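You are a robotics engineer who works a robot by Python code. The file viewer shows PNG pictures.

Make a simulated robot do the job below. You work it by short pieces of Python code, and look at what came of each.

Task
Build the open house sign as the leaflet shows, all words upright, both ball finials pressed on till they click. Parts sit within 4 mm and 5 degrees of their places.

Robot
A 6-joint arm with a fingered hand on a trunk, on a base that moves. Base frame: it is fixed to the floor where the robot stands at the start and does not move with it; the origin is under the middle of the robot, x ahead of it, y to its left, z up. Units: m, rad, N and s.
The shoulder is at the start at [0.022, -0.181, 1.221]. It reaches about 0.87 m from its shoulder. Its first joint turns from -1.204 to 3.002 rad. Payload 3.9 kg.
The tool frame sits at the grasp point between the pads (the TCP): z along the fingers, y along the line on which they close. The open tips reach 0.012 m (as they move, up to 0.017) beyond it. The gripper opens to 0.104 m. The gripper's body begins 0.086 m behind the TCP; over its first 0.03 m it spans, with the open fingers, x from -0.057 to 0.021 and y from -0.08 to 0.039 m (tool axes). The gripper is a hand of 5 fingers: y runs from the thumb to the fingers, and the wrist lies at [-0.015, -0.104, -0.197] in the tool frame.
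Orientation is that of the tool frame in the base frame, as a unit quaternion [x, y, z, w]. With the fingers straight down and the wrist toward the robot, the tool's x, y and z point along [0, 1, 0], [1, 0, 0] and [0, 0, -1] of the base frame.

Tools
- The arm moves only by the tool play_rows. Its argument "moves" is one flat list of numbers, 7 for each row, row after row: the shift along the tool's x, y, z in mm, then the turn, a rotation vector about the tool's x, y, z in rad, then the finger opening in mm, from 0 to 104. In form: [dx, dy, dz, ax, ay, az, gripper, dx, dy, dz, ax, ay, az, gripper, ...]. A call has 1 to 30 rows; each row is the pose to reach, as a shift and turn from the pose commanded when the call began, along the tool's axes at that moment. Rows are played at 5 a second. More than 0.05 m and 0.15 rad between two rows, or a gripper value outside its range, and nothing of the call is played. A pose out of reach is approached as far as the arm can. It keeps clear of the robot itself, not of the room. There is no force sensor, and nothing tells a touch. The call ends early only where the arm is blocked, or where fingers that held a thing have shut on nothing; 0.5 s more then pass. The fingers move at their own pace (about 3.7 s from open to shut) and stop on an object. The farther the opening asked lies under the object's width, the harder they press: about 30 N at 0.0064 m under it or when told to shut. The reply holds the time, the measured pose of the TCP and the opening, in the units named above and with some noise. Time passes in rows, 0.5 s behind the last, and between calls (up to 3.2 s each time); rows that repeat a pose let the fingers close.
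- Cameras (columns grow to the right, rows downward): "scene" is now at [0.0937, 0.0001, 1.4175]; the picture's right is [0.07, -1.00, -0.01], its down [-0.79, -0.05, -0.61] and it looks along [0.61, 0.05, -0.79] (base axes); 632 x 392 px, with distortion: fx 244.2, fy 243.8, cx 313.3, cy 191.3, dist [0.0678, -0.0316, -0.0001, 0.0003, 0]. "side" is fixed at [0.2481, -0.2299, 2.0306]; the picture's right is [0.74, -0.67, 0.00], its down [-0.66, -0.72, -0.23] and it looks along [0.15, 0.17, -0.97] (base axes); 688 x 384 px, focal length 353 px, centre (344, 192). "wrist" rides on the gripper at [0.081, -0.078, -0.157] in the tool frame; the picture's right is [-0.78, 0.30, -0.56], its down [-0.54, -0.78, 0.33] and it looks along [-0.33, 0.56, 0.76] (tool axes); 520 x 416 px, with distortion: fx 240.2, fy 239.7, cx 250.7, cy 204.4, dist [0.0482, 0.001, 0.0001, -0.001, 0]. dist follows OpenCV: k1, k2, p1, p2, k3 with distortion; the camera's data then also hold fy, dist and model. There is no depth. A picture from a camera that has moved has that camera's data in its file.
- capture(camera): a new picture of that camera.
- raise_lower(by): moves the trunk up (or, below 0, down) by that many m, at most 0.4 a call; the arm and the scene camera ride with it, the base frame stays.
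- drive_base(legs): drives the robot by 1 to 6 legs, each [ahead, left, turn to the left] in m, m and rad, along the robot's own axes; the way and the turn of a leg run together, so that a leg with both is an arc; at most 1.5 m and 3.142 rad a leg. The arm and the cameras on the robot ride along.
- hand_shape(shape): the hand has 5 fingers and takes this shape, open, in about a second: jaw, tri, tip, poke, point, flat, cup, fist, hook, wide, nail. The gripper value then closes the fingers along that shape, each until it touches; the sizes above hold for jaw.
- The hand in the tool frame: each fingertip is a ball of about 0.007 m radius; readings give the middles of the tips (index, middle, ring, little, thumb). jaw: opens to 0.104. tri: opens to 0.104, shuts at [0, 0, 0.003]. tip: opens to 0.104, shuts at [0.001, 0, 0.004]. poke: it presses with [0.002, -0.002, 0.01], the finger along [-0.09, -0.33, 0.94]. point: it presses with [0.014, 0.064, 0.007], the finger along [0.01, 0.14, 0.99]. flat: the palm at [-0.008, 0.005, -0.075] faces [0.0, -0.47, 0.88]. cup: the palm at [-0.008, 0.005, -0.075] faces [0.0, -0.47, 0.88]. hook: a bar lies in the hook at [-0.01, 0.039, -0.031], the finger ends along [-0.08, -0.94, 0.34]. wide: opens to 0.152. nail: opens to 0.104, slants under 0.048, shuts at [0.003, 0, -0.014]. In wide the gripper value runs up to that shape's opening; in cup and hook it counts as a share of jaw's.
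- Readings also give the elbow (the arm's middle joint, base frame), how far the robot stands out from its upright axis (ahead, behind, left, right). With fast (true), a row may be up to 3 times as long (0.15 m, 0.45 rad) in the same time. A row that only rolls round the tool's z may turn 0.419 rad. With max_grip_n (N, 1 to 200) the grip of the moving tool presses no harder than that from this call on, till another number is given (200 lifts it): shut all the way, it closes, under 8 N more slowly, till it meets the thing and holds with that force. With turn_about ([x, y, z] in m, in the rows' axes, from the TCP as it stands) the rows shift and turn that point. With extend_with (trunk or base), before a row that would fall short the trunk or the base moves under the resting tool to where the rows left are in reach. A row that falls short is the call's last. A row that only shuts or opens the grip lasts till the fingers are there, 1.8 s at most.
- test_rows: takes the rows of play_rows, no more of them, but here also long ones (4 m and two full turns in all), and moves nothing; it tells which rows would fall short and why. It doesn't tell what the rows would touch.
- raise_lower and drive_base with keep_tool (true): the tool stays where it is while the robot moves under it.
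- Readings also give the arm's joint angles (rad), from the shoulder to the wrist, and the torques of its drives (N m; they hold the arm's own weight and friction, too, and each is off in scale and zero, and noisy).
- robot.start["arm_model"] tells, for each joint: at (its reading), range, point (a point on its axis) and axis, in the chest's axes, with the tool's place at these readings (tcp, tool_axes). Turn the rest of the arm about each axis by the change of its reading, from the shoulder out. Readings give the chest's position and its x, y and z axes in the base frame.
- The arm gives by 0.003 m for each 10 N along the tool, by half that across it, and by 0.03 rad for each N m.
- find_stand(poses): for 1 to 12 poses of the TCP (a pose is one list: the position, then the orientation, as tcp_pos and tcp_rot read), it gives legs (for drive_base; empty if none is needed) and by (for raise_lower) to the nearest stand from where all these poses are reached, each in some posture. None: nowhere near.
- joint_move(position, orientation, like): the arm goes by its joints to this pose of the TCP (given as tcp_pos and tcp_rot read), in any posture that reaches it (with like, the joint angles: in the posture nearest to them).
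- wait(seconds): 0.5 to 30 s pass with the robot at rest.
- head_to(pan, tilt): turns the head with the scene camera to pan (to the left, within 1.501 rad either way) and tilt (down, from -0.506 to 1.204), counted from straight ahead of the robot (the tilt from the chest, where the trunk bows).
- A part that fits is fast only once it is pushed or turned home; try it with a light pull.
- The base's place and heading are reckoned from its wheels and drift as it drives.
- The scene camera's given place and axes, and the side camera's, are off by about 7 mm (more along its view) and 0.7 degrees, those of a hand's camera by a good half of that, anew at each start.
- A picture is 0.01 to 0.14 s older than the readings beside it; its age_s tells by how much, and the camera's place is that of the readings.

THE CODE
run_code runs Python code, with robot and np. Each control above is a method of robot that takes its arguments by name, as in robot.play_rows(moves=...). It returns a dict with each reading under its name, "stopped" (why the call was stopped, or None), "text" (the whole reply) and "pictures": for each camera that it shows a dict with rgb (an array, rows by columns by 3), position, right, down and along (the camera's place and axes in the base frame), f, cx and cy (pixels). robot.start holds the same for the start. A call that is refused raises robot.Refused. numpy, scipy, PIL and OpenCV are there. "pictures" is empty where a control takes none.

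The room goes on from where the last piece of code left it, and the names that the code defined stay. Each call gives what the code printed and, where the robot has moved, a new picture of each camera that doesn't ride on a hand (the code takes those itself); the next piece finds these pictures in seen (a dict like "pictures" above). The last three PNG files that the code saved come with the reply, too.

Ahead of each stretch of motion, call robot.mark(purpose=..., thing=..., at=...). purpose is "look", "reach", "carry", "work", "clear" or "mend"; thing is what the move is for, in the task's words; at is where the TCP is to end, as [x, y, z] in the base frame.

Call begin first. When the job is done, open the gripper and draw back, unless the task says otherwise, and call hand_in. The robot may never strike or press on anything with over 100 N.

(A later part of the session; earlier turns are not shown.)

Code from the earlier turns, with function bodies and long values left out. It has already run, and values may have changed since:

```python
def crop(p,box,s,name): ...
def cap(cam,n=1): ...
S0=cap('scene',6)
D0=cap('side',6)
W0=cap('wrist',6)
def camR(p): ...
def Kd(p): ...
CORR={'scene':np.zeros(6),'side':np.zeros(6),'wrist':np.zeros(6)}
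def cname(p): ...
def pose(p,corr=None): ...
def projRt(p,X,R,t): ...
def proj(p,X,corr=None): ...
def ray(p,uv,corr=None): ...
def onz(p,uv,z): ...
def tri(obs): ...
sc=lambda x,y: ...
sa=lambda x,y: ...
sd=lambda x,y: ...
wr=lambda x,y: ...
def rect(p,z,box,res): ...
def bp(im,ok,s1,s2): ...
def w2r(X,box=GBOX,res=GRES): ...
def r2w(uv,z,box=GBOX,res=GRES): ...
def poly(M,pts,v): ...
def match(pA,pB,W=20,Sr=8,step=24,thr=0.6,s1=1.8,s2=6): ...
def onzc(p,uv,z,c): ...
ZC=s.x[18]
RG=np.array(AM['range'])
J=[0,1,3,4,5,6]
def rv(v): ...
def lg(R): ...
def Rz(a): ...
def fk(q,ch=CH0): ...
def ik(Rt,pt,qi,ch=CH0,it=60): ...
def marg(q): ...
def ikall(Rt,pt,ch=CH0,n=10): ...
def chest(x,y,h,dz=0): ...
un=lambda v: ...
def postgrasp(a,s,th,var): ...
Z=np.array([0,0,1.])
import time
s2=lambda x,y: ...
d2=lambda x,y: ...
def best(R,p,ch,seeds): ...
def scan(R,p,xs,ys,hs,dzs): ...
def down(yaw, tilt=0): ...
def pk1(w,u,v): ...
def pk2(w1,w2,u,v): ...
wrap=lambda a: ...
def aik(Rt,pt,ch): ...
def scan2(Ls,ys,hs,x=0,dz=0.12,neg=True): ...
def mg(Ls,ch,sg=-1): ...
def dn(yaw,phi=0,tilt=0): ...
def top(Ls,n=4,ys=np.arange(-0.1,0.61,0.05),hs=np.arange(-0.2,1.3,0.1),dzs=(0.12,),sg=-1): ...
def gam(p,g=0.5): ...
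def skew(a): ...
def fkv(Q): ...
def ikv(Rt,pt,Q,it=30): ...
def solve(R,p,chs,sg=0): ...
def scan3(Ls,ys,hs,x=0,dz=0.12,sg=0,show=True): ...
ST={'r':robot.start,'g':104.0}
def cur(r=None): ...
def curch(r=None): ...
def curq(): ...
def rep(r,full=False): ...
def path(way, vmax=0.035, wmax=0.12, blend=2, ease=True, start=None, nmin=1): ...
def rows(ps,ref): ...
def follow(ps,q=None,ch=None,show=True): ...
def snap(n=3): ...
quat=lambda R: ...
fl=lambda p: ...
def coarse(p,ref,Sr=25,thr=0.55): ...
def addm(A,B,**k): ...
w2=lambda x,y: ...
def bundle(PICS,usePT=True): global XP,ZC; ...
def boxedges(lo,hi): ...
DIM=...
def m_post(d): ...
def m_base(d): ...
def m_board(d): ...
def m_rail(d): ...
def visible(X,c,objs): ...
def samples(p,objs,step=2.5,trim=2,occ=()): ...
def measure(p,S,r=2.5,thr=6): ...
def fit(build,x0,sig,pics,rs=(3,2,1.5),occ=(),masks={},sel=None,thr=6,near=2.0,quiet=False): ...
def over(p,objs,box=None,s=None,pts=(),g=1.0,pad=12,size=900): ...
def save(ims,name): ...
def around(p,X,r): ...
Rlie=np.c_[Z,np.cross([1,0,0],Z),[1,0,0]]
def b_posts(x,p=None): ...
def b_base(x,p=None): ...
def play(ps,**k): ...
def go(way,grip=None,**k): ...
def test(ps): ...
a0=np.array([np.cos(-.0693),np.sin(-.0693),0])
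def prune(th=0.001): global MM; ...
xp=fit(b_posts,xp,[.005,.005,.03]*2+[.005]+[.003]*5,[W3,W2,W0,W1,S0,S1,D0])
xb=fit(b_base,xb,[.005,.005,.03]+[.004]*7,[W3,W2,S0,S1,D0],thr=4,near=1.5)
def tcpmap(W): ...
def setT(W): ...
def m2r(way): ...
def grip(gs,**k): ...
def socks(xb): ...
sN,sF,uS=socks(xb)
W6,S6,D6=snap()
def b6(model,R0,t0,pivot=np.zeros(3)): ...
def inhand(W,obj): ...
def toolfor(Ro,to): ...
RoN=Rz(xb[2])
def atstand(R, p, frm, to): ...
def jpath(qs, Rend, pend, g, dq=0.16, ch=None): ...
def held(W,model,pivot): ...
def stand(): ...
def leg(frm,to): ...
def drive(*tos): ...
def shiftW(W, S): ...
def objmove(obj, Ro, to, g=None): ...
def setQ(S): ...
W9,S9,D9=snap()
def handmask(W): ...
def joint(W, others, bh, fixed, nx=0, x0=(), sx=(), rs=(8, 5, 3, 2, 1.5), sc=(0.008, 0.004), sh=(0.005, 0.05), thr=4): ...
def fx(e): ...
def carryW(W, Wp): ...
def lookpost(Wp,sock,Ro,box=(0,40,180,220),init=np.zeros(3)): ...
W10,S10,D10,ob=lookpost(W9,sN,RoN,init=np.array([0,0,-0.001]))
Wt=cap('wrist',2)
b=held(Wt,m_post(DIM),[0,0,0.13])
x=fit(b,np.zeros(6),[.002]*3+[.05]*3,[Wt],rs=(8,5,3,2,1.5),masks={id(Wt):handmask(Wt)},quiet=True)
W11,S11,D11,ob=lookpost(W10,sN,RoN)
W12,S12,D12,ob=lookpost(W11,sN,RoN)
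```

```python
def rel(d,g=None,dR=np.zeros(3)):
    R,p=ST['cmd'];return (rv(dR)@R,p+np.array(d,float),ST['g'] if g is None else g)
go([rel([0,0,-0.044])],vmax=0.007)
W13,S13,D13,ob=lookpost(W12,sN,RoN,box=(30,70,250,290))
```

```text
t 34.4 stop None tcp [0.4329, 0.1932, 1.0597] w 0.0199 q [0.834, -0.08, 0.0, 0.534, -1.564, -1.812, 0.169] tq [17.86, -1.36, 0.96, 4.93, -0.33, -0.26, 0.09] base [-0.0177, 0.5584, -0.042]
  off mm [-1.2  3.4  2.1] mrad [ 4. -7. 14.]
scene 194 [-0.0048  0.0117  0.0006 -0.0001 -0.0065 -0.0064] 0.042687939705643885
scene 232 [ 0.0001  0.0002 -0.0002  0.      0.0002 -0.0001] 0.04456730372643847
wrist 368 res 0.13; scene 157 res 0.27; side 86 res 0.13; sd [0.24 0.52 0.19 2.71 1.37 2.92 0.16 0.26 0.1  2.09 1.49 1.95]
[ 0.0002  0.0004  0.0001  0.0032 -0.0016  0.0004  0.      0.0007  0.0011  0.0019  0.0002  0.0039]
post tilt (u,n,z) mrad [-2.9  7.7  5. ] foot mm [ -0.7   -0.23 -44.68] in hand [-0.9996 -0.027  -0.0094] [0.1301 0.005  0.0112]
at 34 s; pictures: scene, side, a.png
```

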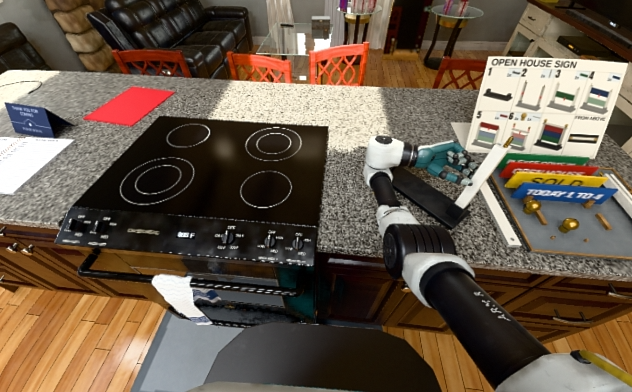

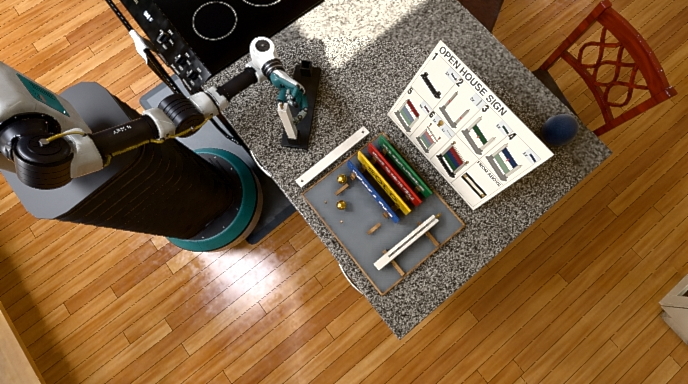

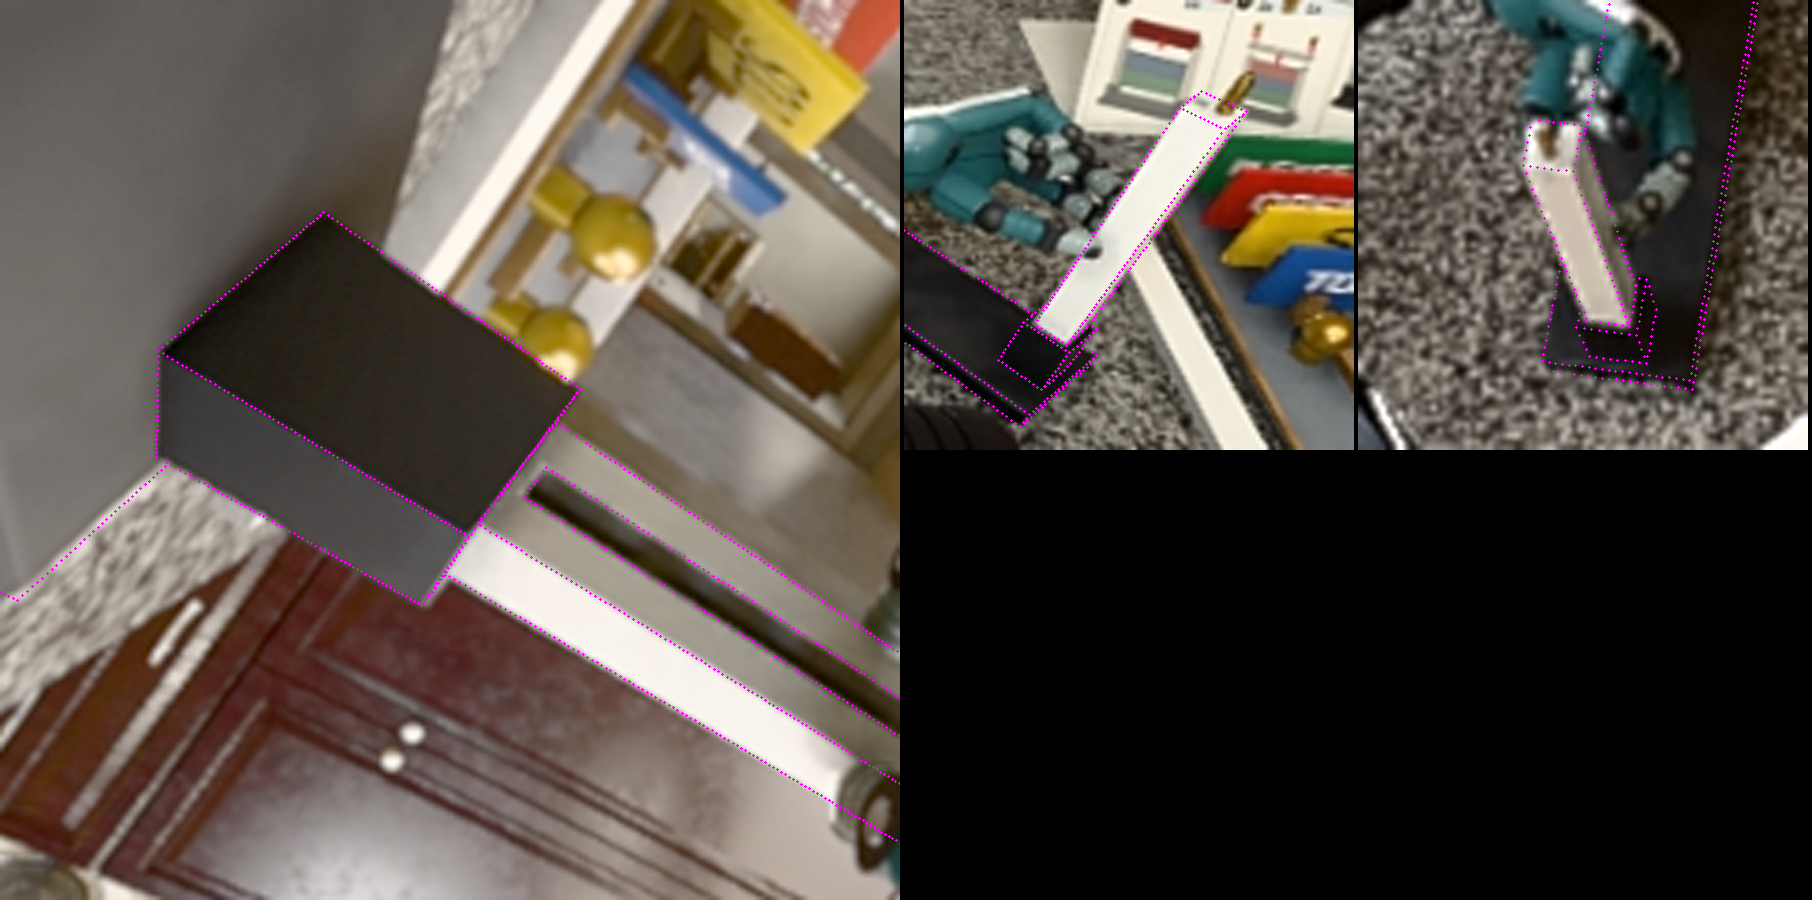

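```python
postN=ob
def segd(a,b,c,d):
    A=a+np.linspace(0,1,25)[:,None]*(b-a);B=c+np.linspace(0,1,25)[:,None]*(d-c);return np.linalg.norm(A[:,None]-B[None],axis=2).min()
def armpts(q,ch):
    R,p,pts,axs=fk(q,ch);w=pts[3]+axs[3]*0.206
    return [pts[1],pts[2],pts[3],w,pts[4],p+R@np.array([-0.015,-0.02,-0.09])]
def clear(q,ch,c,d):
    A=armpts(q,ch);return min(segd(a,b,c,d) for a,b in zip(A,A[1:]))
def smin(q):
    R,p,pts,axs=fk(q);return np.linalg.svd(np.vstack([np.cross(axs,p-pts).T,0.25*axs.T]))[1][-1]
def table(Ls,xs,ys,hs,dzs,obst=(),n=6,sg=-1):
    sts=[(x,y,h,dz) for x in xs for y in ys for h in hs for dz in dzs];chs=[chest(*s) for s in sts]
    M,Q=solve(*Ls[0],chs,sg);o=[]
    for i in np.where(M>0.08)[0]:
        q=Q[i];m=M[i];sm=9;cl=9;qs=[]
        for R,p in Ls:
            q,e=ik(R,np.array(p),q,chs[i],15)
            if e>1e-3: m=-9;break
            m=min(m,marg(q),q[3]-.5,q[1]+0.15);sm=min(sm,smin(q));qs.append(q)
            for c,d in obst: cl=min(cl,clear(q,chs[i],c,d))
        if m>0: o.append((min(m,sm*6,(cl-0.06)*8),m,sm,cl,sts[i],qs[0].round(2)))
    o.sort(key=lambda t:-t[0])
    for t in o[:n]: print('  %.2f marg %.2f smin %.3f clear %.3f'%t[:4],np.round(t[4],2),t[5])
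    return o
obN=[(sN,sN+[0,0,0.215])];pg1=np.array([xp[0],xp[1],xp[6]+0.004])+0.125*a0
ys=np.arange(0,0.61,0.1);hs=np.arange(-0.2,0.81,0.1)
for v,th in ((1,0),(1,0.25),(-1,0)):
  for dz in (-0.055,0):
    print('var',v,th,'dz',dz,'pick');table([(postgrasp(a0,Z,th,v),pg1+[0,0,d]) for d in (0,0.06)],[0],ys,hs,[dz],n=4)
    print('   F');table([(postgrasp(Z,-uS,th,v),sF+[0,0,d]) for d in (0.08,0.18)],[-0.02],ys,hs,[dz],obN,n=4)
```

```text
var 1 0 dz -0.055 pick
  0.33 marg 0.33 smin 0.086 clear 9.000 [ 0.    0.3  -0.2  -0.06] [ 0.76  0.29  0.    0.99 -0.4  -1.56  1.22]
  0.31 marg 0.41 smin 0.052 clear 9.000 [ 0.    0.4   0.1  -0.06] [ 0.52  0.83  0.    0.95  0.08 -1.46  1.31]
  0.29 marg 0.29 smin 0.053 clear 9.000 [ 0.    0.4   0.   -0.06] [ 0.73  0.67  0.    0.79 -0.12 -1.4   1.22]
  0.28 marg 0.31 smin 0.047 clear 9.000 [ 0.    0.2   0.2  -0.06] [-0.84  2.04  0.    1.87  1.17 -1.16  2.63]
   F
  0.28 marg 0.28 smin 0.055 clear 0.115 [-0.02  0.6   0.   -0.06] [ 0.23  0.13  0.    1.67  0.24 -0.32  1.48]
  0.23 marg 0.41 smin 0.038 clear 0.115 [-0.02  0.6   0.1  -0.06] [ 0.14  0.26  0.    1.67 -0.07 -0.25  1.9 ]
  0.19 marg 0.19 smin 0.032 clear 0.115 [-0.02  0.4   0.4  -0.06] [ 0.04  0.11  0.    1.7  -1.05 -0.4   2.7 ]
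  0.16 marg 0.16 smin 0.059 clear 0.115 [-0.02  0.6  -0.1  -0.06] [ 0.3   0.01  0.    1.63  0.41 -0.39  1.21]
var 1 0 dz 0 pick
  0.37 marg 0.37 smin 0.083 clear 9.000 [ 0.   0.3 -0.1  0. ] [ 0.62  0.39  0.    1.   -0.3  -1.49  1.33]
  0.35 marg 0.35 smin 0.075 clear 9.000 [ 0.   0.3 -0.2  0. ] [ 0.73  0.27  0.    0.85 -0.42 -1.42  1.3 ]
  0.30 marg 0.30 smin 0.085 clear 9.000 [0.  0.3 0.  0. ] [ 0.48  0.53  0.    1.13 -0.16 -1.56  1.39]
  0.28 marg 0.28 smin 0.048 clear 9.000 [0.  0.4 0.1 0. ] [ 0.54  0.76  0.    0.78  0.01 -1.3   1.34]
   F
  0.21 marg 0.27 smin 0.034 clear 0.115 [-0.02  0.6   0.    0.  ] [ 0.21  0.12  0.    1.55  0.39 -0.19  1.31]
  0.16 marg 0.16 smin 0.040 clear 0.115 [-0.02  0.6  -0.1   0.  ] [ 0.28  0.03  0.    1.52  0.62 -0.27  1.  ]
  0.07 marg 0.52 smin 0.036 clear 0.069 [-0.02  0.6   0.4   0.  ] [-0.29  0.84  0.    1.47 -1.59 -0.44 -2.21]
  0.04 marg 0.04 smin 0.043 clear 0.115 [-0.02  0.6  -0.2   0.  ] [ 0.34 -0.07  0.    1.46  0.76 -0.33  0.78]
var 1 0.25 dz -0.055 pick
  0.24 marg 0.24 smin 0.061 clear 9.000 [ 0.    0.3  -0.1  -0.06] [ 0.87  0.36  0.    0.74 -0.45 -1.64  1.15]
  0.24 marg 0.30 smin 0.040 clear 9.000 [ 0.    0.2   0.3  -0.06] [-0.85  2.02  0.    1.74  1.42 -1.27  2.35]
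  0.22 marg 0.22 smin 0.066 clear 9.000 [ 0.    0.1   0.3  -0.06] [-0.93  2.34  0.    1.9   1.64 -1.13  2.57]
  0.20 marg 0.20 smin 0.043 clear 9.000 [ 0.    0.    0.5  -0.06] [-0.83  2.19  0.    2.08  1.62 -1.27  2.81]
   F
  0.45 marg 0.49 smin 0.079 clear 0.116 [-0.02  0.6   0.2  -0.06] [ 0.05  0.47  0.    1.84 -0.07 -0.56  1.97]
  0.44 marg 0.44 smin 0.091 clear 0.116 [-0.02  0.6   0.1  -0.06] [ 0.18  0.29  0.    1.8   0.07 -0.61  1.65]
  0.41 marg 0.41 smin 0.080 clear 0.116 [-0.02  0.5   0.3  -0.06] [ 0.06  0.26  0.    1.9  -0.31 -0.68  1.97]
  0.37 marg 0.37 smin 0.065 clear 0.116 [-0.02  0.5   0.4  -0.06] [-0.08  0.46  0.    1.94 -0.42 -0.7   2.3 ]
var 1 0.25 dz 0 pick
  0.25 marg 0.25 smin 0.058 clear 9.000 [0.  0.3 0.  0. ] [ 0.72  0.46  0.    0.75 -0.34 -1.58  1.24]
  0.21 marg 0.21 smin 0.073 clear 9.000 [ 0.   0.2 -0.2  0. ] [ 0.78  0.08  0.    0.8  -0.62 -1.66  1.27]
  0.20 marg 0.20 smin 0.064 clear 9.000 [0.  0.3 0.1 0. ] [ 0.57  0.59  0.    0.91 -0.19 -1.66  1.28]
  0.16 marg 0.16 smin 0.036 clear 9.000 [0.  0.3 0.3 0. ] [ 0.13  0.93  0.    1.2   0.29 -1.73  1.53]
   F
  0.40 marg 0.40 smin 0.069 clear 0.116 [-0.02  0.6   0.1   0.  ] [ 0.14  0.25  0.    1.67  0.04 -0.45  1.64]
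  0.38 marg 0.39 smin 0.063 clear 0.116 [-0.02  0.4   0.6   0.  ] [-0.15  0.35  0.    1.83 -0.8  -0.71  2.61]
  0.34 marg 0.34 smin 0.056 clear 0.116 [-0.02  0.4   0.5   0.  ] [-0.04  0.19  0.    1.78 -0.77 -0.62  2.39]
  0.32 marg 0.56 smin 0.054 clear 0.116 [-0.02  0.6   0.2   0.  ] [ 0.03  0.41  0.    1.69 -0.17 -0.4   2.  ]
var -1 0 dz -0.055 pick
  0.30 marg 0.50 smin 0.049 clear 9.000 [ 0.    0.    0.2  -0.06] [ 0.13  0.99  0.    1.81  1.6  -1.5  -1.04]
  0.23 marg 0.23 smin 0.038 clear 9.000 [ 0.    0.2   0.2  -0.06] [ 0.33  1.12  0.    1.12  1.68 -1.74 -1.61]
  0.22 marg 0.50 smin 0.037 clear 9.000 [ 0.    0.1   0.2  -0.06] [ 0.11  1.16  0.    1.54  1.79 -1.5  -1.32]
  0.20 marg 0.20 smin 0.064 clear 9.000 [ 0.    0.1   0.1  -0.06] [ 0.37  0.89  0.    1.48  1.52 -1.76 -1.3 ]
   F
  0.20 marg 0.20 smin 0.034 clear 0.086 [-0.02  0.3   0.6  -0.06] [ 0.06  0.91  0.    1.78  2.22 -0.6  -2.81]
  0.12 marg 0.18 smin 0.074 clear 0.075 [-0.02  0.4   0.4  -0.06] [ 0.23  0.79  0.    1.61  2.18 -0.93 -2.82]
  0.08 marg 0.36 smin 0.060 clear 0.070 [-0.02  0.3   0.5  -0.06] [ 0.21  0.67  0.    1.74  1.91 -0.79 -2.64]
  0.05 marg 0.29 smin 0.010 clear 0.066 [-0.02  0.2   0.8  -0.06] [-0.04  0.97  0.    1.87  2.14 -0.32 -2.71]
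var -1 0 dz 0 pick
  0.36 marg 0.49 smin 0.060 clear 9.000 [0.  0.  0.2 0. ] [ 0.11  0.86  0.    1.72  1.48 -1.51 -1.14]
  0.29 marg 0.48 smin 0.048 clear 9.000 [0.  0.1 0.2 0. ] [ 0.13  1.02  0.    1.45  1.65 -1.52 -1.4 ]
  0.24 marg 0.24 smin 0.067 clear 9.000 [0.  0.1 0.1 0. ] [ 0.35  0.8   0.    1.38  1.42 -1.72 -1.42]
  0.24 marg 0.24 smin 0.081 clear 9.000 [0.  0.  0.1 0. ] [ 0.29  0.64  0.    1.64  1.29 -1.72 -1.19]
   F
  0.13 marg 0.17 smin 0.062 clear 0.076 [-0.02  0.3   0.5   0.  ] [ 0.2   0.6   0.    1.61  1.97 -0.84 -2.83]
  0.10 marg 0.26 smin 0.044 clear 0.073 [-0.02  0.2   0.7   0.  ] [ 0.12  0.63  0.    1.7   1.88 -0.6  -2.74]
  0.08 marg 0.08 smin 0.058 clear 0.071 [-0.02  0.    0.6   0.  ] [ 0.6  -0.03  0.    1.2   1.3  -0.75 -2.8 ]
  0.08 marg 0.30 smin 0.060 clear 0.070 [-0.02  0.2   0.6   0.  ] [ 0.23  0.45  0.    1.64  1.7  -0.75 -2.7 ]
at 34 s; pictures: none, as the robot has not moved
```

```python
from scipy.optimize import minimize
from scipy.interpolate import CubicSpline
def handsph(g=45):
    h=g/2000+0.007
    return np.array([[.008,h,.003,.009],[-.009,h,.003,.009],[0,-h,.002,.01],[0,-h-.012,-.022,.012],[0,-h*.6-.028,-.05,.014],[0,-.04,-.09,.02],
     [.008,h+.012,-.025,.011],[-.009,h+.012,-.025,.011],[.008,.036,-.055,.014],[-.012,.036,-.055,.014],[-.03,.02,-.035,.018],[-.045,.015,-.045,.016],
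     [0,.012,-.09,.026],[-.035,.012,-.09,.026],[0,-.022,-.11,.027],[-.035,-.02,-.11,.026],[-.015,-.055,-.135,.035],[-.015,-.104,-.197,.048],[.081,-.078,-.157,.028]])
def sphv(Q,HS):
    R,p,pts,axs=fkv(Q);w=pts[:,3]+axs[:,3]*0.206
    A=[pts[:,2],(pts[:,2]+pts[:,3])/2,pts[:,3],pts[:,3]*.66+w*.34,pts[:,3]*.34+w*.66,w]
    return np.concatenate([np.einsum('nij,kj->nki',R,HS[:,:3])+p[:,None],np.stack(A,1)],1),np.r_[HS[:,3],.07,.06,.05,.04,.04,.048],R,p,pts,axs
def obox(c,h,yaw=0,R=None): return (np.array(c,float),np.array(h,float),Rz(yaw) if R is None else R)
def sdist(X,OB):
    d=9
    for c,h,R in OB.values():
        q=np.abs((X-c)@R)-h;d=np.minimum(d,np.linalg.norm(np.maximum(q,0),axis=-1)+np.minimum(q.max(-1),0))
    return d
OB={'counter':obox([0.8,0.5,ZC-0.1],[0.49,1.0,0.1],-0.06),'base':obox([xb[0],xb[1],ZC+.03],[.15,.02,.03],xb[2]),'postN':obox(sN+[0,0,.107],[.012,.012,.108],xb[2]),
'boards':obox([0.547,-0.107,0.96],[.07,.12,.035],-.069),'leaf':obox([0.772,-0.152,1.053],[.004,.21,.152],R=Rz(-.069)@rv([0,0.515,0])),'fin':obox([.41,-.038,.945],[.045,.045,.027]),'post1':obox([.45,-.281,.945],[.13,.012,.015],-.069)}
def clr(Q,chs,HS,OBs=None):
    X,r=sphv(np.atleast_2d(Q),HS)[:2]
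    Rs=np.array([c[0] for c in chs]);ts=np.array([c[1] for c in chs])
    return sdist(X@Rs.transpose(0,2,1)+ts[:,None],OBs or OB)-r
def chmap():
    Rn,tn=pose(ST['S'],CORR['scene']);R,t=ST['S']['fit'];Q=Rz(lg(R@Rn.T)[2]);c=curch();s=stand();b=Q@(np.array([s[0],s[1],0])-tn)+t
    return (Q@c[0],Q@(c[1]-tn)+t),np.array([b[0],b[1],s[2]+lg(Q)[2]])
def plan(qa,qb,stb,HS,want=0.03,OBs=None,init=None,wtrav=0.03):
    cha,sta=chmap();stb=sta if stb is None else np.array(stb);chs=[atstand(*cha,sta,sta+(stb-sta)*f) for f in np.linspace(0,1,12)]
    fs=np.linspace(0,1,13);B=CubicSpline([0,1/3,2/3,1],np.eye(4),bc_type='natural')(fs)
    call=[chs[0]]*13+chs+[chs[-1]]*13
    def build(x):
        V=np.zeros((5,7));V[:,J]=x.reshape(5,6)
        return np.vstack([B@np.array([qa,V[0],V[1],V[2]]),np.tile(V[2],(12,1)),B@np.array([V[2],V[3],V[4],qb])])
    c0=clr(np.array([qa,qb]),[chs[0],chs[-1]],HS,OBs)
    k=np.arange(38)[:,None];wnt=np.minimum(np.minimum(want,c0[0]+0.006*k),c0[1]+0.006*(37-k));wnt[12:26]=max(want,wtrav)
    def cost(x,det=False):
        Q=build(x);X,r,R,p,pts,axs=sphv(Q,HS);c=clr(Q,call,HS,OBs)
        Jm=np.concatenate([np.cross(axs,p[:,None]-pts),0.25*axs],2);sm=np.linalg.svd(Jm,compute_uv=False)[:,-1]*np.sign(np.linalg.det(Jm))*np.sign(np.linalg.det(Jm[0]))
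        m=np.minimum(Q-RG[:,0],RG[:,1]-Q)[:,J];dq=np.diff(Q,axis=0);dp=np.diff(p,axis=0)
        if det: print('clear',c.min(1).round(3),'marg %.2f smin %.3f'%(m.min(),sm.min()),'travel q',Q[13].round(2),'tcp',(chs[0][0]@p[13]+chs[0][1]).round(3),(chs[-1][0]@p[13]+chs[-1][1]).round(3))
        return 24*((dq**2).sum()*0.3+(dp**2).sum()*12)+3e3*(np.maximum(0,wnt-c)**2).sum()+30*(np.maximum(0,0.2-m)**2).sum()+30*(np.maximum(0,-0.07-Q[:,1])**2).sum()+500*(np.maximum(0,0.04-sm)**2).sum()
    x0=np.array([qa+(qb-qa)*f for f in np.arange(1,6)/6])
    if init is not None: x0=np.array([qa+(init-qa)*f for f in (1/3,2/3,1)]+[init+(qb-init)*f for f in (1/3,2/3)])
    s=minimize(cost,x0[:,J].ravel(),method='L-BFGS-B',options=dict(maxiter=120));print('cost',cost(s.x,True));Q=build(s.x);return Q[:13],Q[25:]
ST['S']=S13
cha,sta=chmap();print(cha,sta)
stP=(0.0,0.25,-0.03);chP=atstand(*cha,sta,stP)
Rp1=postgrasp(a0,Z,0.2,1)
for d in (0,0.05): print(solve(Rp1,pg1+[0,0,d],[chP,chest(*stP,-0.055)],-1))
wret=rel(0.032*uS+[0,0,0.05],50);qa,e=ik(*wret[:2],curq(),curch());print(qa,e)
qb=ik(Rp1,pg1+[0,0,0.05],np.array([.7,.4,0,.9,-.4,-1.6,1.2]),chP)[0]
t0=time.time();QA,QB=plan(qa,qb,stP,handsph(48));print(time.time()-t0)
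print(np.array([np.r_[fk(q,cha)[1],q] for q in QA]).round(2))
```

```text
(array([[ 0.9993,  0.0305, -0.0215],
       [-0.0306,  0.9995, -0.0011],
       [ 0.0215,  0.0017,  0.9998]]), array([-0.0957,  0.5698,  1.2923])) [-0.0224  0.5701 -0.033 ]
(array([0.3192, 0.1885]), array([[ 0.837 ,  0.3403,  0.    ,  0.7692, -0.4516, -1.6716,  1.2376],
       [ 0.6619,  0.3898,  0.    ,  1.1027, -0.3747, -1.8186,  1.2   ]]))
(array([0.2304, 0.0889]), array([[ 0.8763,  0.355 ,  0.    ,  0.859 , -0.4616, -1.7767,  1.1631],
       [ 0.7174,  0.4091,  0.    ,  1.17  , -0.3876, -1.9182,  1.1271]]))
[ 1.0024 -0.1008  0.      0.3601 -1.5581 -1.849   0.1689] 6.45183212867967e-05
clear [0.024 0.025 0.03  0.033 0.034 0.032 0.03  0.03  0.034 0.04  0.044 0.051 0.059 0.059 0.051 0.035 0.027 0.03  0.04  0.054 0.073 0.096 0.119 0.137
 0.137 0.137 0.125 0.115 0.106 0.099 0.089 0.078 0.067 0.057 0.045 0.034 0.025 0.021] marg 0.16 smin 0.037 travel q [ 1.35  0.2   0.    0.48 -0.58 -1.81  0.65] tcp [0.498 0.113 1.152] [ 0.522 -0.205  1.152]
cost 2.837207747244968
5.7722086906433105
[[ 0.46  0.23  1.11  1.   -0.1   0.    0.36 -1.56 -1.85  0.17]
 [ 0.47  0.22  1.11  1.04 -0.1   0.    0.37 -1.49 -1.83  0.21]
 [ 0.48  0.22  1.12  1.08 -0.09  0.    0.38 -1.41 -1.8   0.26]
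 [ 0.49  0.21  1.12  1.11 -0.09  0.    0.39 -1.33 -1.79  0.3 ]
 [ 0.49  0.2   1.13  1.15 -0.07  0.    0.41 -1.25 -1.78  0.34]
 [ 0.5   0.19  1.13  1.18 -0.04  0.    0.42 -1.17 -1.78  0.38]
 [ 0.5   0.18  1.13  1.21 -0.01  0.    0.43 -1.08 -1.78  0.42]
 [ 0.5   0.17  1.14  1.24  0.02  0.    0.44 -0.99 -1.79  0.46]
 [ 0.49  0.16  1.14  1.26  0.06  0.    0.46 -0.9  -1.8   0.5 ]
 [ 0.5   0.14  1.14  1.29  0.1   0.    0.46 -0.81 -1.81  0.53]
 [ 0.5   0.13  1.14  1.31  0.13  0.    0.47 -0.74 -1.81  0.57]
 [ 0.5   0.12  1.15  1.33  0.17  0.    0.47 -0.66 -1.81  0.61]
 [ 0.5   0.11  1.15  1.35  0.2   0.    0.48 -0.58 -1.81  0.65]]
at 34 s; pictures: none, as the robot has not moved
```

```python
stP=(0.005,0.26,-0.04);chP=atstand(*cha,sta,stP);Rp1=postgrasp(a0,Z,0.14,1)
wret=rel(0.026*uS+[0,0,0.06],52);qa,e=ik(*wret[:2],curq(),curch());print(qa,e)
qb=ik(Rp1,pg1+[0,0,0.05],np.array([.7,.4,0,.9,-.4,-1.6,1.2]),chP)[0]
QA,QB=plan(qa,qb,stP,handsph(52),want=0.045,wtrav=0.06)
def qway(Q,g0,g1,ch=None,pin0=None,pin1=None):
    ch=ch or curch();P=[fk(q,ch)[:2] for q in Q];out=[]
    e0=(lg(pin0[0]@P[0][0].T),pin0[1]-P[0][1]) if pin0 is not None else (np.zeros(3),)*2
    e1=(lg(pin1[0]@P[-1][0].T),pin1[1]-P[-1][1]) if pin1 is not None else (np.zeros(3),)*2
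    for (R,p),f in list(zip(P,np.linspace(0,1,len(P))))[1:]: out.append((rv(e0[0]*(1-f)+e1[0]*f)@R,p+e0[1]*(1-f)+e1[1]*f,g0+(g1-g0)*f))
    return out
w0=rel([0,0,0.002],40);g_=ST['g'];ST['g']=40
ps=[w0]+path([wret]+qway(QA,52,48),start=w0[:2],vmax=0.022);ST['g']=g_
print(len(ps));test(ps)
```

```text
[ 0.9646 -0.0945  0.      0.4675 -1.5787 -1.842   0.0963] 2.2241771579973574e-05
clear [0.02  0.023 0.032 0.039 0.044 0.045 0.045 0.045 0.047 0.051 0.055 0.061 0.069 0.069 0.069 0.06  0.057 0.062 0.07  0.083 0.1   0.117 0.136 0.157
 0.169 0.169 0.155 0.141 0.128 0.118 0.108 0.094 0.079 0.065 0.05  0.035 0.023 0.019] marg 0.17 smin 0.039 travel q [ 1.42  0.23  0.    0.5  -0.47 -1.81  0.65] tcp [0.509 0.11  1.185] [ 0.533 -0.204  1.185]
cost 3.6485639483425345
18
would fall short: row 18 (row 18: joint 5 at its end (1 is at the shoulder); short by 0.006 m and 0.052 rad; the last pose is in reach with the trunk moved by 0.05 m; with extend_with the robot looks for a place from which the rows are in reach)
fingertips at the last pose, as now bent (base frame): [[0.522, 0.084, 1.175], [0.508, 0.078, 1.18], [0.506, 0.084, 1.254], [0.497, 0.079, 1.262], [0.503, 0.11, 1.185]]
at 34 s; pictures: scene, side
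```

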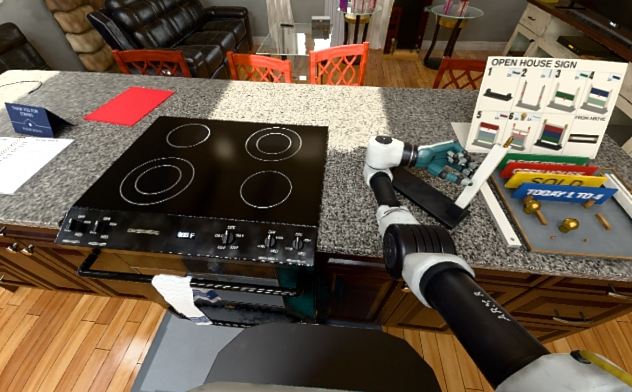

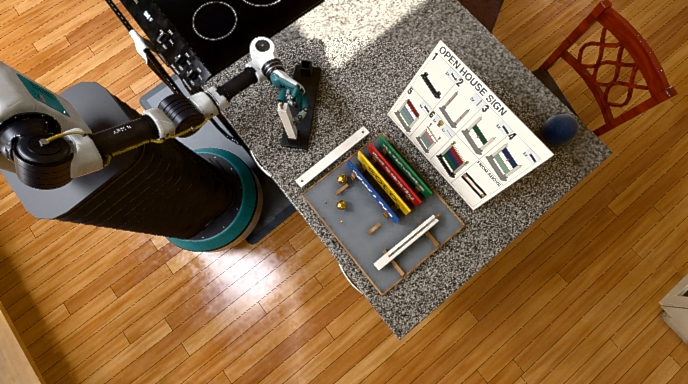

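```python
RGs=RG.copy();RG[5,0]=-1.72
QA,QB=plan(qa,qb,stP,handsph(52),want=0.045,wtrav=0.065);RG[:]=RGs
w0=rel([0,0,0.002],40);g_=ST['g'];ST['g']=40
ps=[w0]+path([wret]+qway(QA,52,48),start=w0[:2],vmax=0.022);ST['g']=g_
print(np.array([np.r_[fk(q,cha)[1],q] for q in QA]).round(3))
def ok(ps):
    t=robot.test_rows(moves=rows(ps[:30],ST['cmd']))['text'].split('\n')[0];print(len(ps),t);return t.startswith('every')
ok(ps)
```

```text
clear [0.02  0.024 0.041 0.064 0.078 0.084 0.086 0.087 0.075 0.07  0.07  0.071 0.076 0.076 0.065 0.061 0.064 0.073 0.084 0.1   0.117 0.135 0.155 0.176
 0.19  0.19  0.171 0.153 0.134 0.116 0.098 0.082 0.068 0.055 0.045 0.035 0.027 0.019] marg -0.12 smin 0.038 travel q [ 1.42  0.29  0.    0.51 -0.42 -1.52  0.52] tcp [0.551 0.061 1.196] [ 0.575 -0.253  1.196]
cost 12.289941372521831
[[ 0.453  0.222  1.118  0.965 -0.095  0.     0.467 -1.579 -1.842  0.096]
 [ 0.485  0.205  1.119  0.985 -0.083  0.     0.483 -1.53  -1.694  0.113]
 [ 0.516  0.191  1.122  1.007 -0.069  0.     0.499 -1.476 -1.56   0.132]
 [ 0.541  0.179  1.127  1.034 -0.052  0.     0.513 -1.41  -1.455  0.156]
 [ 0.558  0.166  1.134  1.067 -0.03   0.     0.526 -1.326 -1.392  0.186]
 [ 0.564  0.151  1.142  1.109 -0.001  0.     0.538 -1.22  -1.381  0.223]
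 [ 0.562  0.136  1.15   1.156  0.033  0.     0.546 -1.098 -1.408  0.266]
 [ 0.557  0.122  1.156  1.206  0.072  0.     0.551 -0.971 -1.452  0.313]
 [ 0.552  0.11   1.163  1.254  0.114  0.     0.552 -0.845 -1.495  0.358]
 [ 0.55   0.098  1.17   1.299  0.157  0.     0.547 -0.728 -1.52   0.402]
 [ 0.549  0.086  1.178  1.341  0.201  0.     0.538 -0.62  -1.529  0.443]
 [ 0.55   0.073  1.186  1.381  0.246  0.     0.526 -0.517 -1.527  0.483]
 [ 0.551  0.061  1.196  1.42   0.291  0.     0.513 -0.417 -1.52   0.522]]
21 every row is in reach
at 34 s; pictures: scene, side
```

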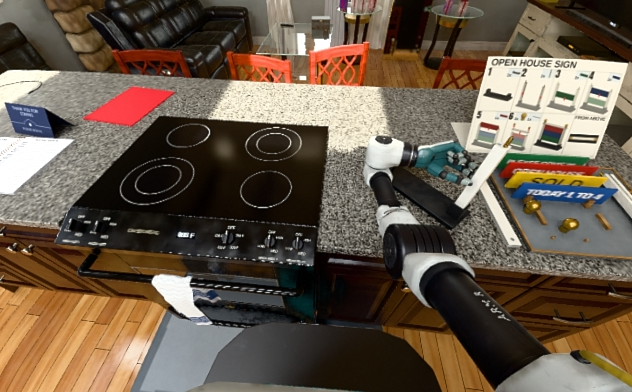

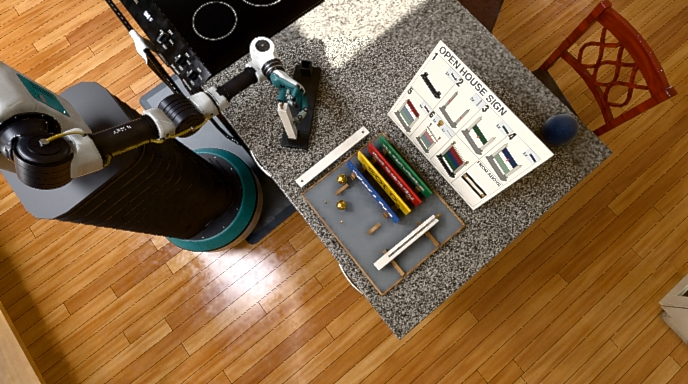

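```python
robot.mark(purpose='clear',thing='first post',at=fl(ps[-1][1]))
ps[0]=rel([0,0,0],40)
play(ps);print(ST['r']['chest position'],ST['r']['elbow'])
def look(Sr=30):
    W,S,D=snap();D['fit']=D0['fit'];coarse(S,D0,Sr);coarse(S,S0,8);setQ(S);ST['S']=S;shiftW(W,S);return W,S,D
W14,S14,D14=look()
cha,sta=chmap();chs=[atstand(*cha,sta,sta+(np.array(stP)-sta)*f) for f in np.linspace(0,1,12)]
print(clr(np.tile(curq(),(12,1)),chs,handsph()).min(1))
b=b6(m_post(DIM),postN[1],postN[2]);x=fit(b,np.zeros(6),[.0005]*3+[.03]*3,[S14,D14],occ=b_base(xb));print(x,Rz(xb[2]).T@lg(b(x)[0][1]@RoN.T))
crop(W14,(0,0,520,416),2,'a.png')
```

```text
t 39.7 stop None tcp [0.55, 0.0471, 1.1949] w 0.0494 q [1.382, 0.281, 0.0, 0.6, -0.41, -1.559, 0.513] tq [21.55, 0.35, 1.01, 6.09, -1.24, 0.54, -0.02] base [-0.0177, 0.5584, -0.042]
  off mm [-0.9  3.  -0.4] mrad [  3. -11.   7.]
[-0.0914, 0.557, 1.2935] [0.2986, 0.2693, 1.2528]
scene 333 [-0.0048  0.0122  0.0008 -0.0003 -0.0061 -0.0064] 0.040819060407699226
scene 356 [-0.      0.     -0.0002  0.0002  0.0001 -0.0002] 0.039686852016558305
[0.0724 0.0606 0.0554 0.0578 0.0665 0.0777 0.0935 0.1108 0.1287 0.1491 0.1707 0.1911]
scene 34 res 0.19; side 41 res 0.12; sd [ 0.37  0.42  0.42  2.61  2.44 16.09]
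[ 0.0003  0.0003  0.0003  0.0028 -0.0005 -0.0087] [-0.001   0.0056 -0.0037]
at 40 s; pictures: scene, side, a.png
```

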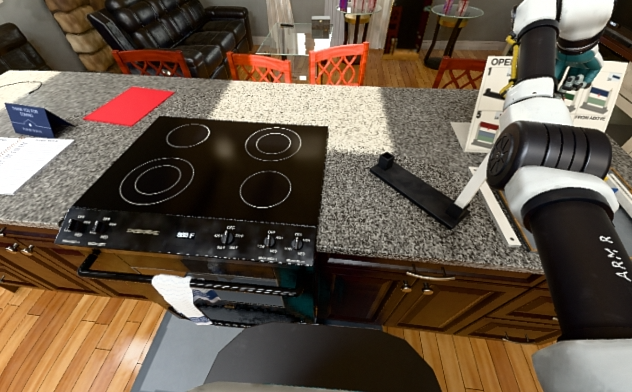

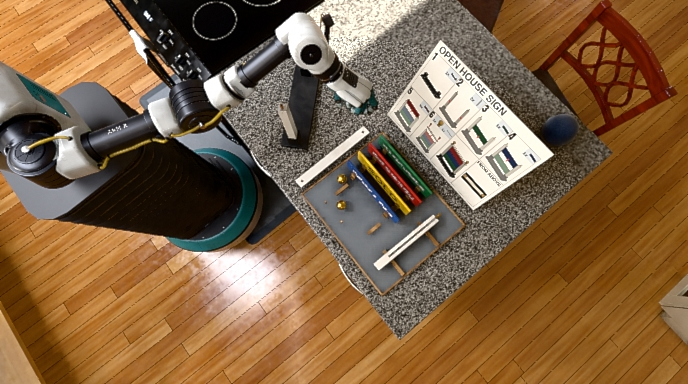

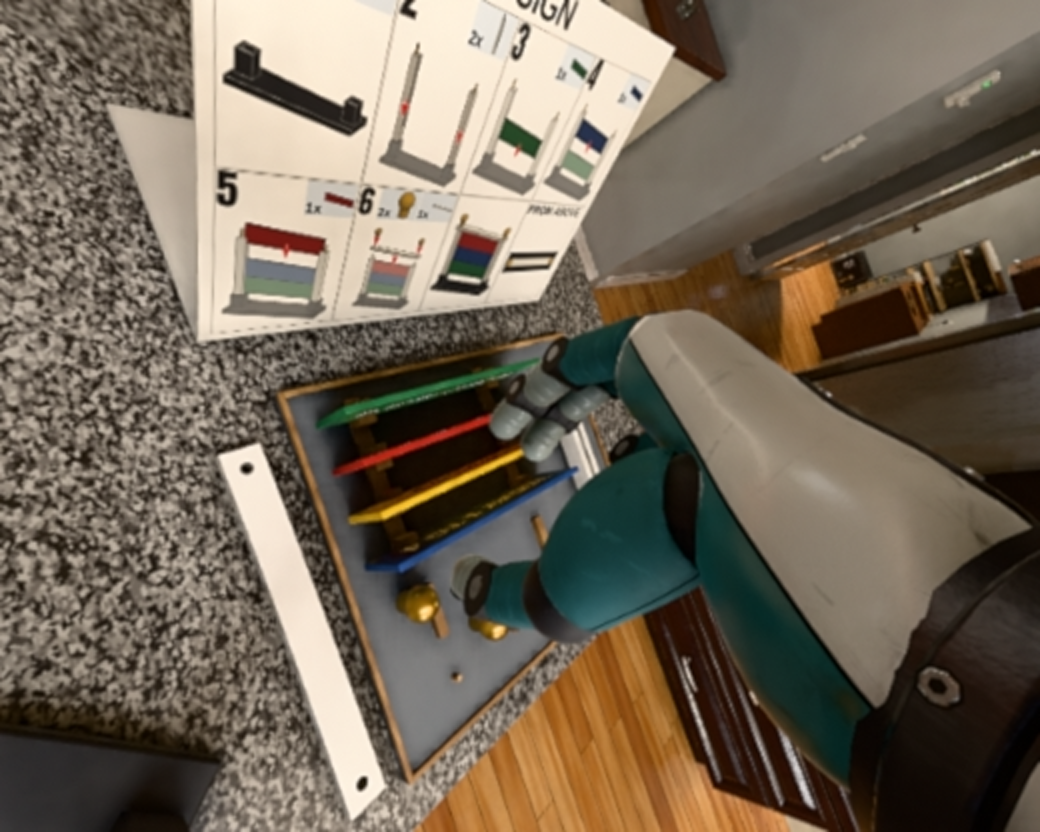

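```python
coarse(W14,D0,12);coarse(W14,S0,6)
def drivemap(*sts):
    sta=chmap()[1];legs=[];f=sta
    for to in sts: legs.append(leg(np.array(f),to));f=to
    r=robot.drive_base(legs=legs);rep(r)
    if r['stopped']: print(r['text'])
    ST['cmd']=cur();print('chest',r['chest position'])
robot.mark(purpose='reach',thing='second post',at=fl(pg1))
drivemap(stP)
W15,S15,D15=look();print(chmap()[1])
def b_p1(x,p=None): return [(m_post(DIM),Rz(x[2])@Rlie,np.array([x[0],x[1],xp[6]]))]
coarse(W15,D0,12);coarse(W15,W0,6)
x1=fit(b_p1,xp[:3],[.005,.005,.03],[W15,S15,D15,D14,S6],masks={id(W15):handmask(W15)});print(x1,xp[:3])
save([over(W15,b_p1(x1),(0,0,520,416),s=2)],'a.png')
```

```text
wrist 46 [-0.0016 -0.0008 -0.0006  0.0011 -0.0004 -0.0003] 0.04552922218287847
wrist 48 [-0.0005 -0.0003  0.0004  0.0006 -0.0009  0.0006] 0.06747112112512355
t 42.8 stop None tcp [0.5663, -0.2641, 1.1978] w 0.0492 q [1.283, 0.232, 0.0, 0.916, -0.456, -1.758, 0.468] tq [20.52, 0.19, 1.02, 5.93, -1.18, 0.51, -0.06] base [0.0043, 0.2519, -0.051]
chest [-0.0444, 0.2137, 1.2906]
scene 313 [-0.0001  0.0036  0.0002 -0.0008 -0.0098 -0.0105] 0.03941927365764286
scene 341 [-0.0002 -0.     -0.0001  0.0003 -0.     -0.0001] 0.03172248560889557
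[ 0.0035  0.2549 -0.0365]
wrist 46 [-0.0023 -0.0002  0.0016  0.0008 -0.0026 -0.0004] 0.0318922470932105
wrist 43 [ 0.0009  0.0005 -0.0007 -0.0009  0.0021 -0.    ] 0.03781513144875248
wrist 277 res 0.12; scene 31 res 0.62; side 79 res 0.25; side 79 res 0.25; scene 141 res 0.12; sd [0.22 0.09 0.64]
[ 0.3338 -0.2737 -0.0734] [ 0.3338 -0.2731 -0.0692]
at 43 s; pictures: scene, side, a.png
```

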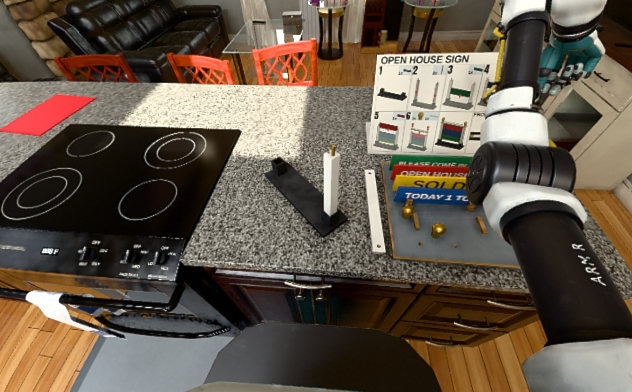

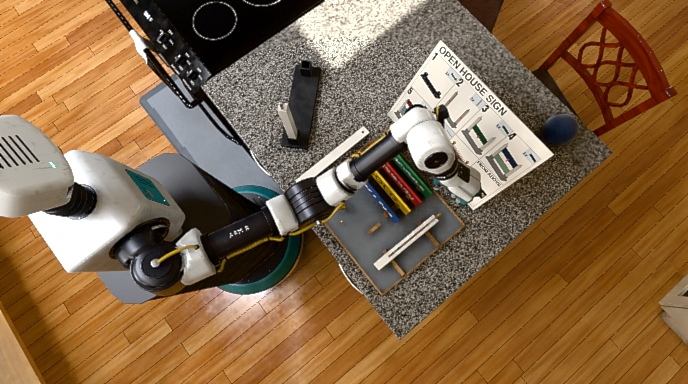

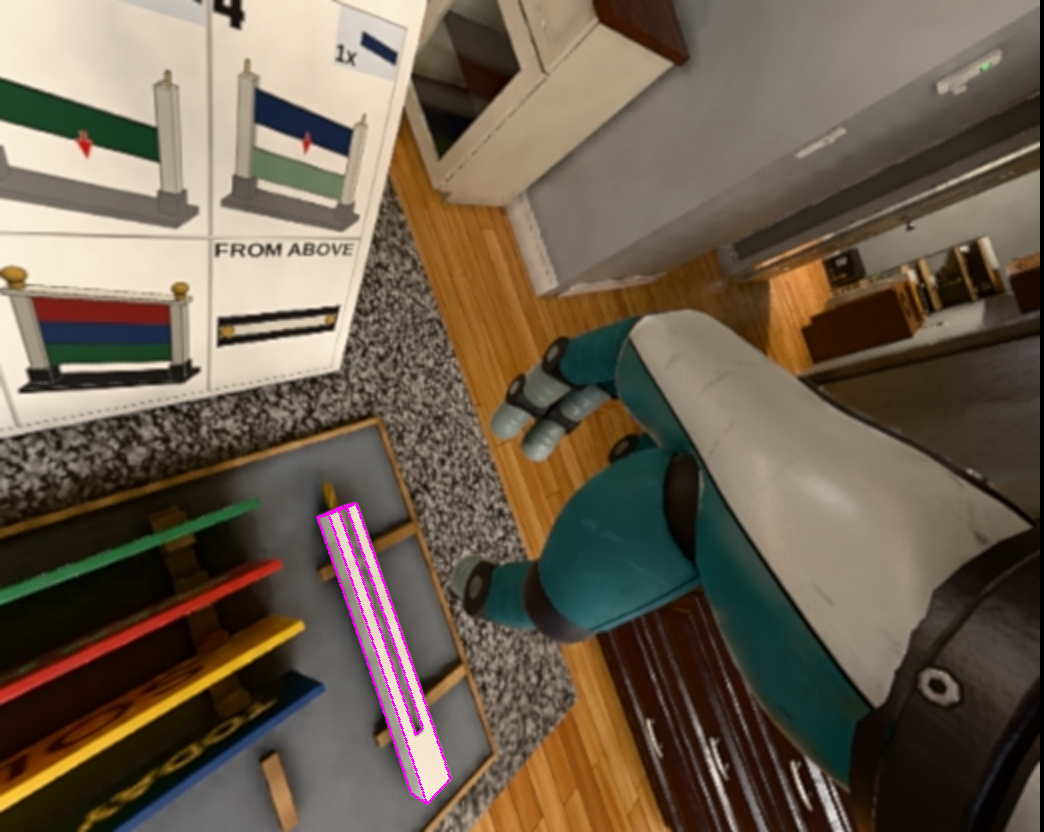

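```python
a1=np.array([np.cos(x1[2]),np.sin(x1[2]),0]);pg1=np.array([x1[0],x1[1],xp[6]+0.004])+0.122*a1
setT(W15);cha,sta=chmap()
for th in (0.14,0.08,0.0):
    Rp1=postgrasp(a1,Z,th,1)
    print(clr(ik(Rp1,pg1,curq(),cha)[0],[cha],handsph(36),{'b':OB['boards']}).min())
    ps=path(m2r([(postgrasp(a1,Z,th-0.04,1),pg1+[0,-0.002,0.04],38)]),start=ST['cmd'],vmax=0.03)
    q=follow(ps+m2r([(Rp1,pg1,36)]),show=False)
    if marg(q)>0.12 and ok(ps+m2r([(Rp1,pg1,36)])):
        print(th);play(ps);break
W16,S16,D16=look(15);carryW(W16,W15);coarse(W16,W15,8)
R,t=tcpmap(W16);tips=np.array(ST['r']['fingertips'])[[0,1,4]]@R.T+t;print(t-pg1,ST['r']['fingertips'])
save([over(W16,b_p1(x1),(0,0,520,416),s=2,pts=tips)],'a.png')
```

```text
tcp in map [ 0.5694 -0.2525  1.1974] cmd-map mm [ -3.1 -11.6   0.4] mrad [  0.2  -0.4 -14.4]
0.005834404420399326
rows 11 max err 0.0000 min margin 0.12 max dq 0.09 [ 0.68  0.33  0.    1.14 -0.45 -1.82  1.23]
11 every row is in reach
0.14
t 45.9 stop None tcp [0.4523, -0.296, 0.9938] w 0.0395 q [0.71, 0.346, 0.0, 1.243, -0.457, -1.895, 1.176] tq [16.52, 4.63, 1.03, 5.96, -1.29, 0.21, -0.02] base [0.0043, 0.252, -0.051]
  off mm [ 0.3 -1.4  1.4] mrad [-6. -1.  8.]
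scene 224 [-0.0003  0.0042  0.     -0.0004 -0.0093 -0.0107] 0.03444898418669595
scene 360 [-0.0001 -0.0002  0.0001  0.     -0.0003 -0.0001] 0.03084749177685353
wrist 22 [-0.0018  0.002  -0.0009  0.0032 -0.0022  0.0006] 0.07421718941944278
[ 0.0003 -0.002   0.0422] [[0.0086, 0.0257, 0.0039], [-0.0096, 0.026, 0.0027], [-0.0247, -0.0064, -0.0558], [-0.0372, -0.0071, -0.0623], [0.0006, -0.0275, 0.0034]]
at 46 s; pictures: scene, side, a.png
```

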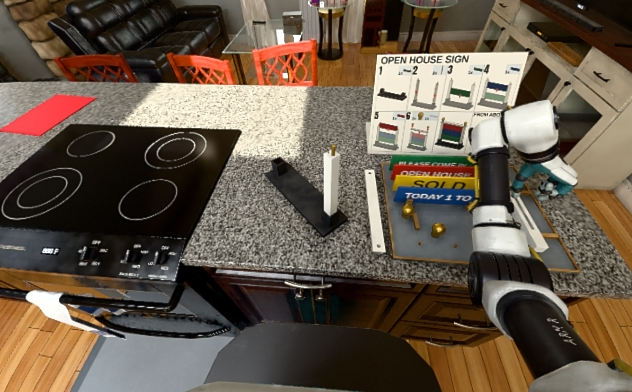

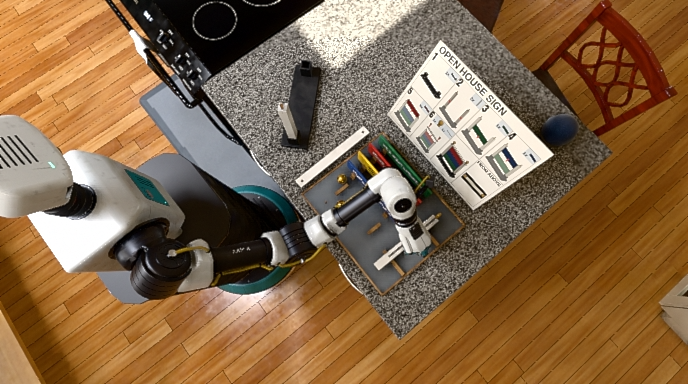

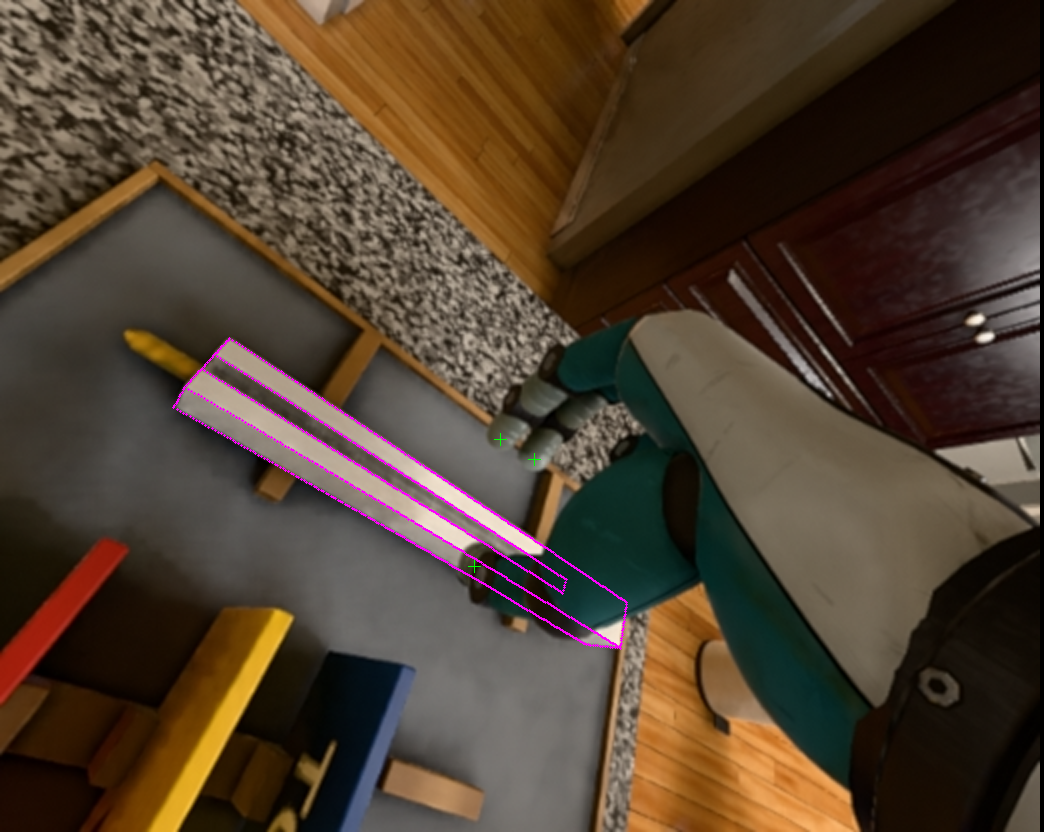

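```python
R,t=tcpmap(W13);bx=around(S13,sN+[0,0,.1],60)
for uv in ((186,247),(143,228),(86,205),(50,190)):
    u=np.array(uv)/3.75+bx[:2];print(R.T@(onz(S13,u,t[2]-0.002)-t))
R,t=tcpmap(W16);c=pose(W16)[1]
for uv,xx in (((479,570),0.009),((540,600),0.012),((512,400),.014),((550,362),.016)):
    o,v=ray(W16,np.array(uv)/2);o=R.T@(o-t);v=R.T@v;print(o+v*(xx-o[0])/v[0])
print(tri([(W16,np.array([125,334])/2),(W15,np.array([327,481])/2),sd(683,733),sc(1066,160),wr(385,352)]),b_p1(x1)[0][2]+0.2345*a1)
```

```text
[ 0.0024 -0.0144  0.0002]
[ 0.0025 -0.0189 -0.0258]
[ 0.0028 -0.0272 -0.061 ]
[ 0.0029 -0.0322 -0.0845]
[ 0.009  -0.0341 -0.0166]
[ 0.012  -0.0463 -0.0573]
[ 0.014   0.0397 -0.0051]
[ 0.016   0.0463 -0.0306]
(array([ 0.5925, -0.2916,  0.9468]), array([ 0.1572, -0.4299, -1.1608,  0.7334,  0.0398, -0.0604,  0.2749, -0.2687,  0.1241,  0.3189])) [ 0.5677 -0.2909  0.9481]
at 46 s; pictures: none, as the robot has not moved
```

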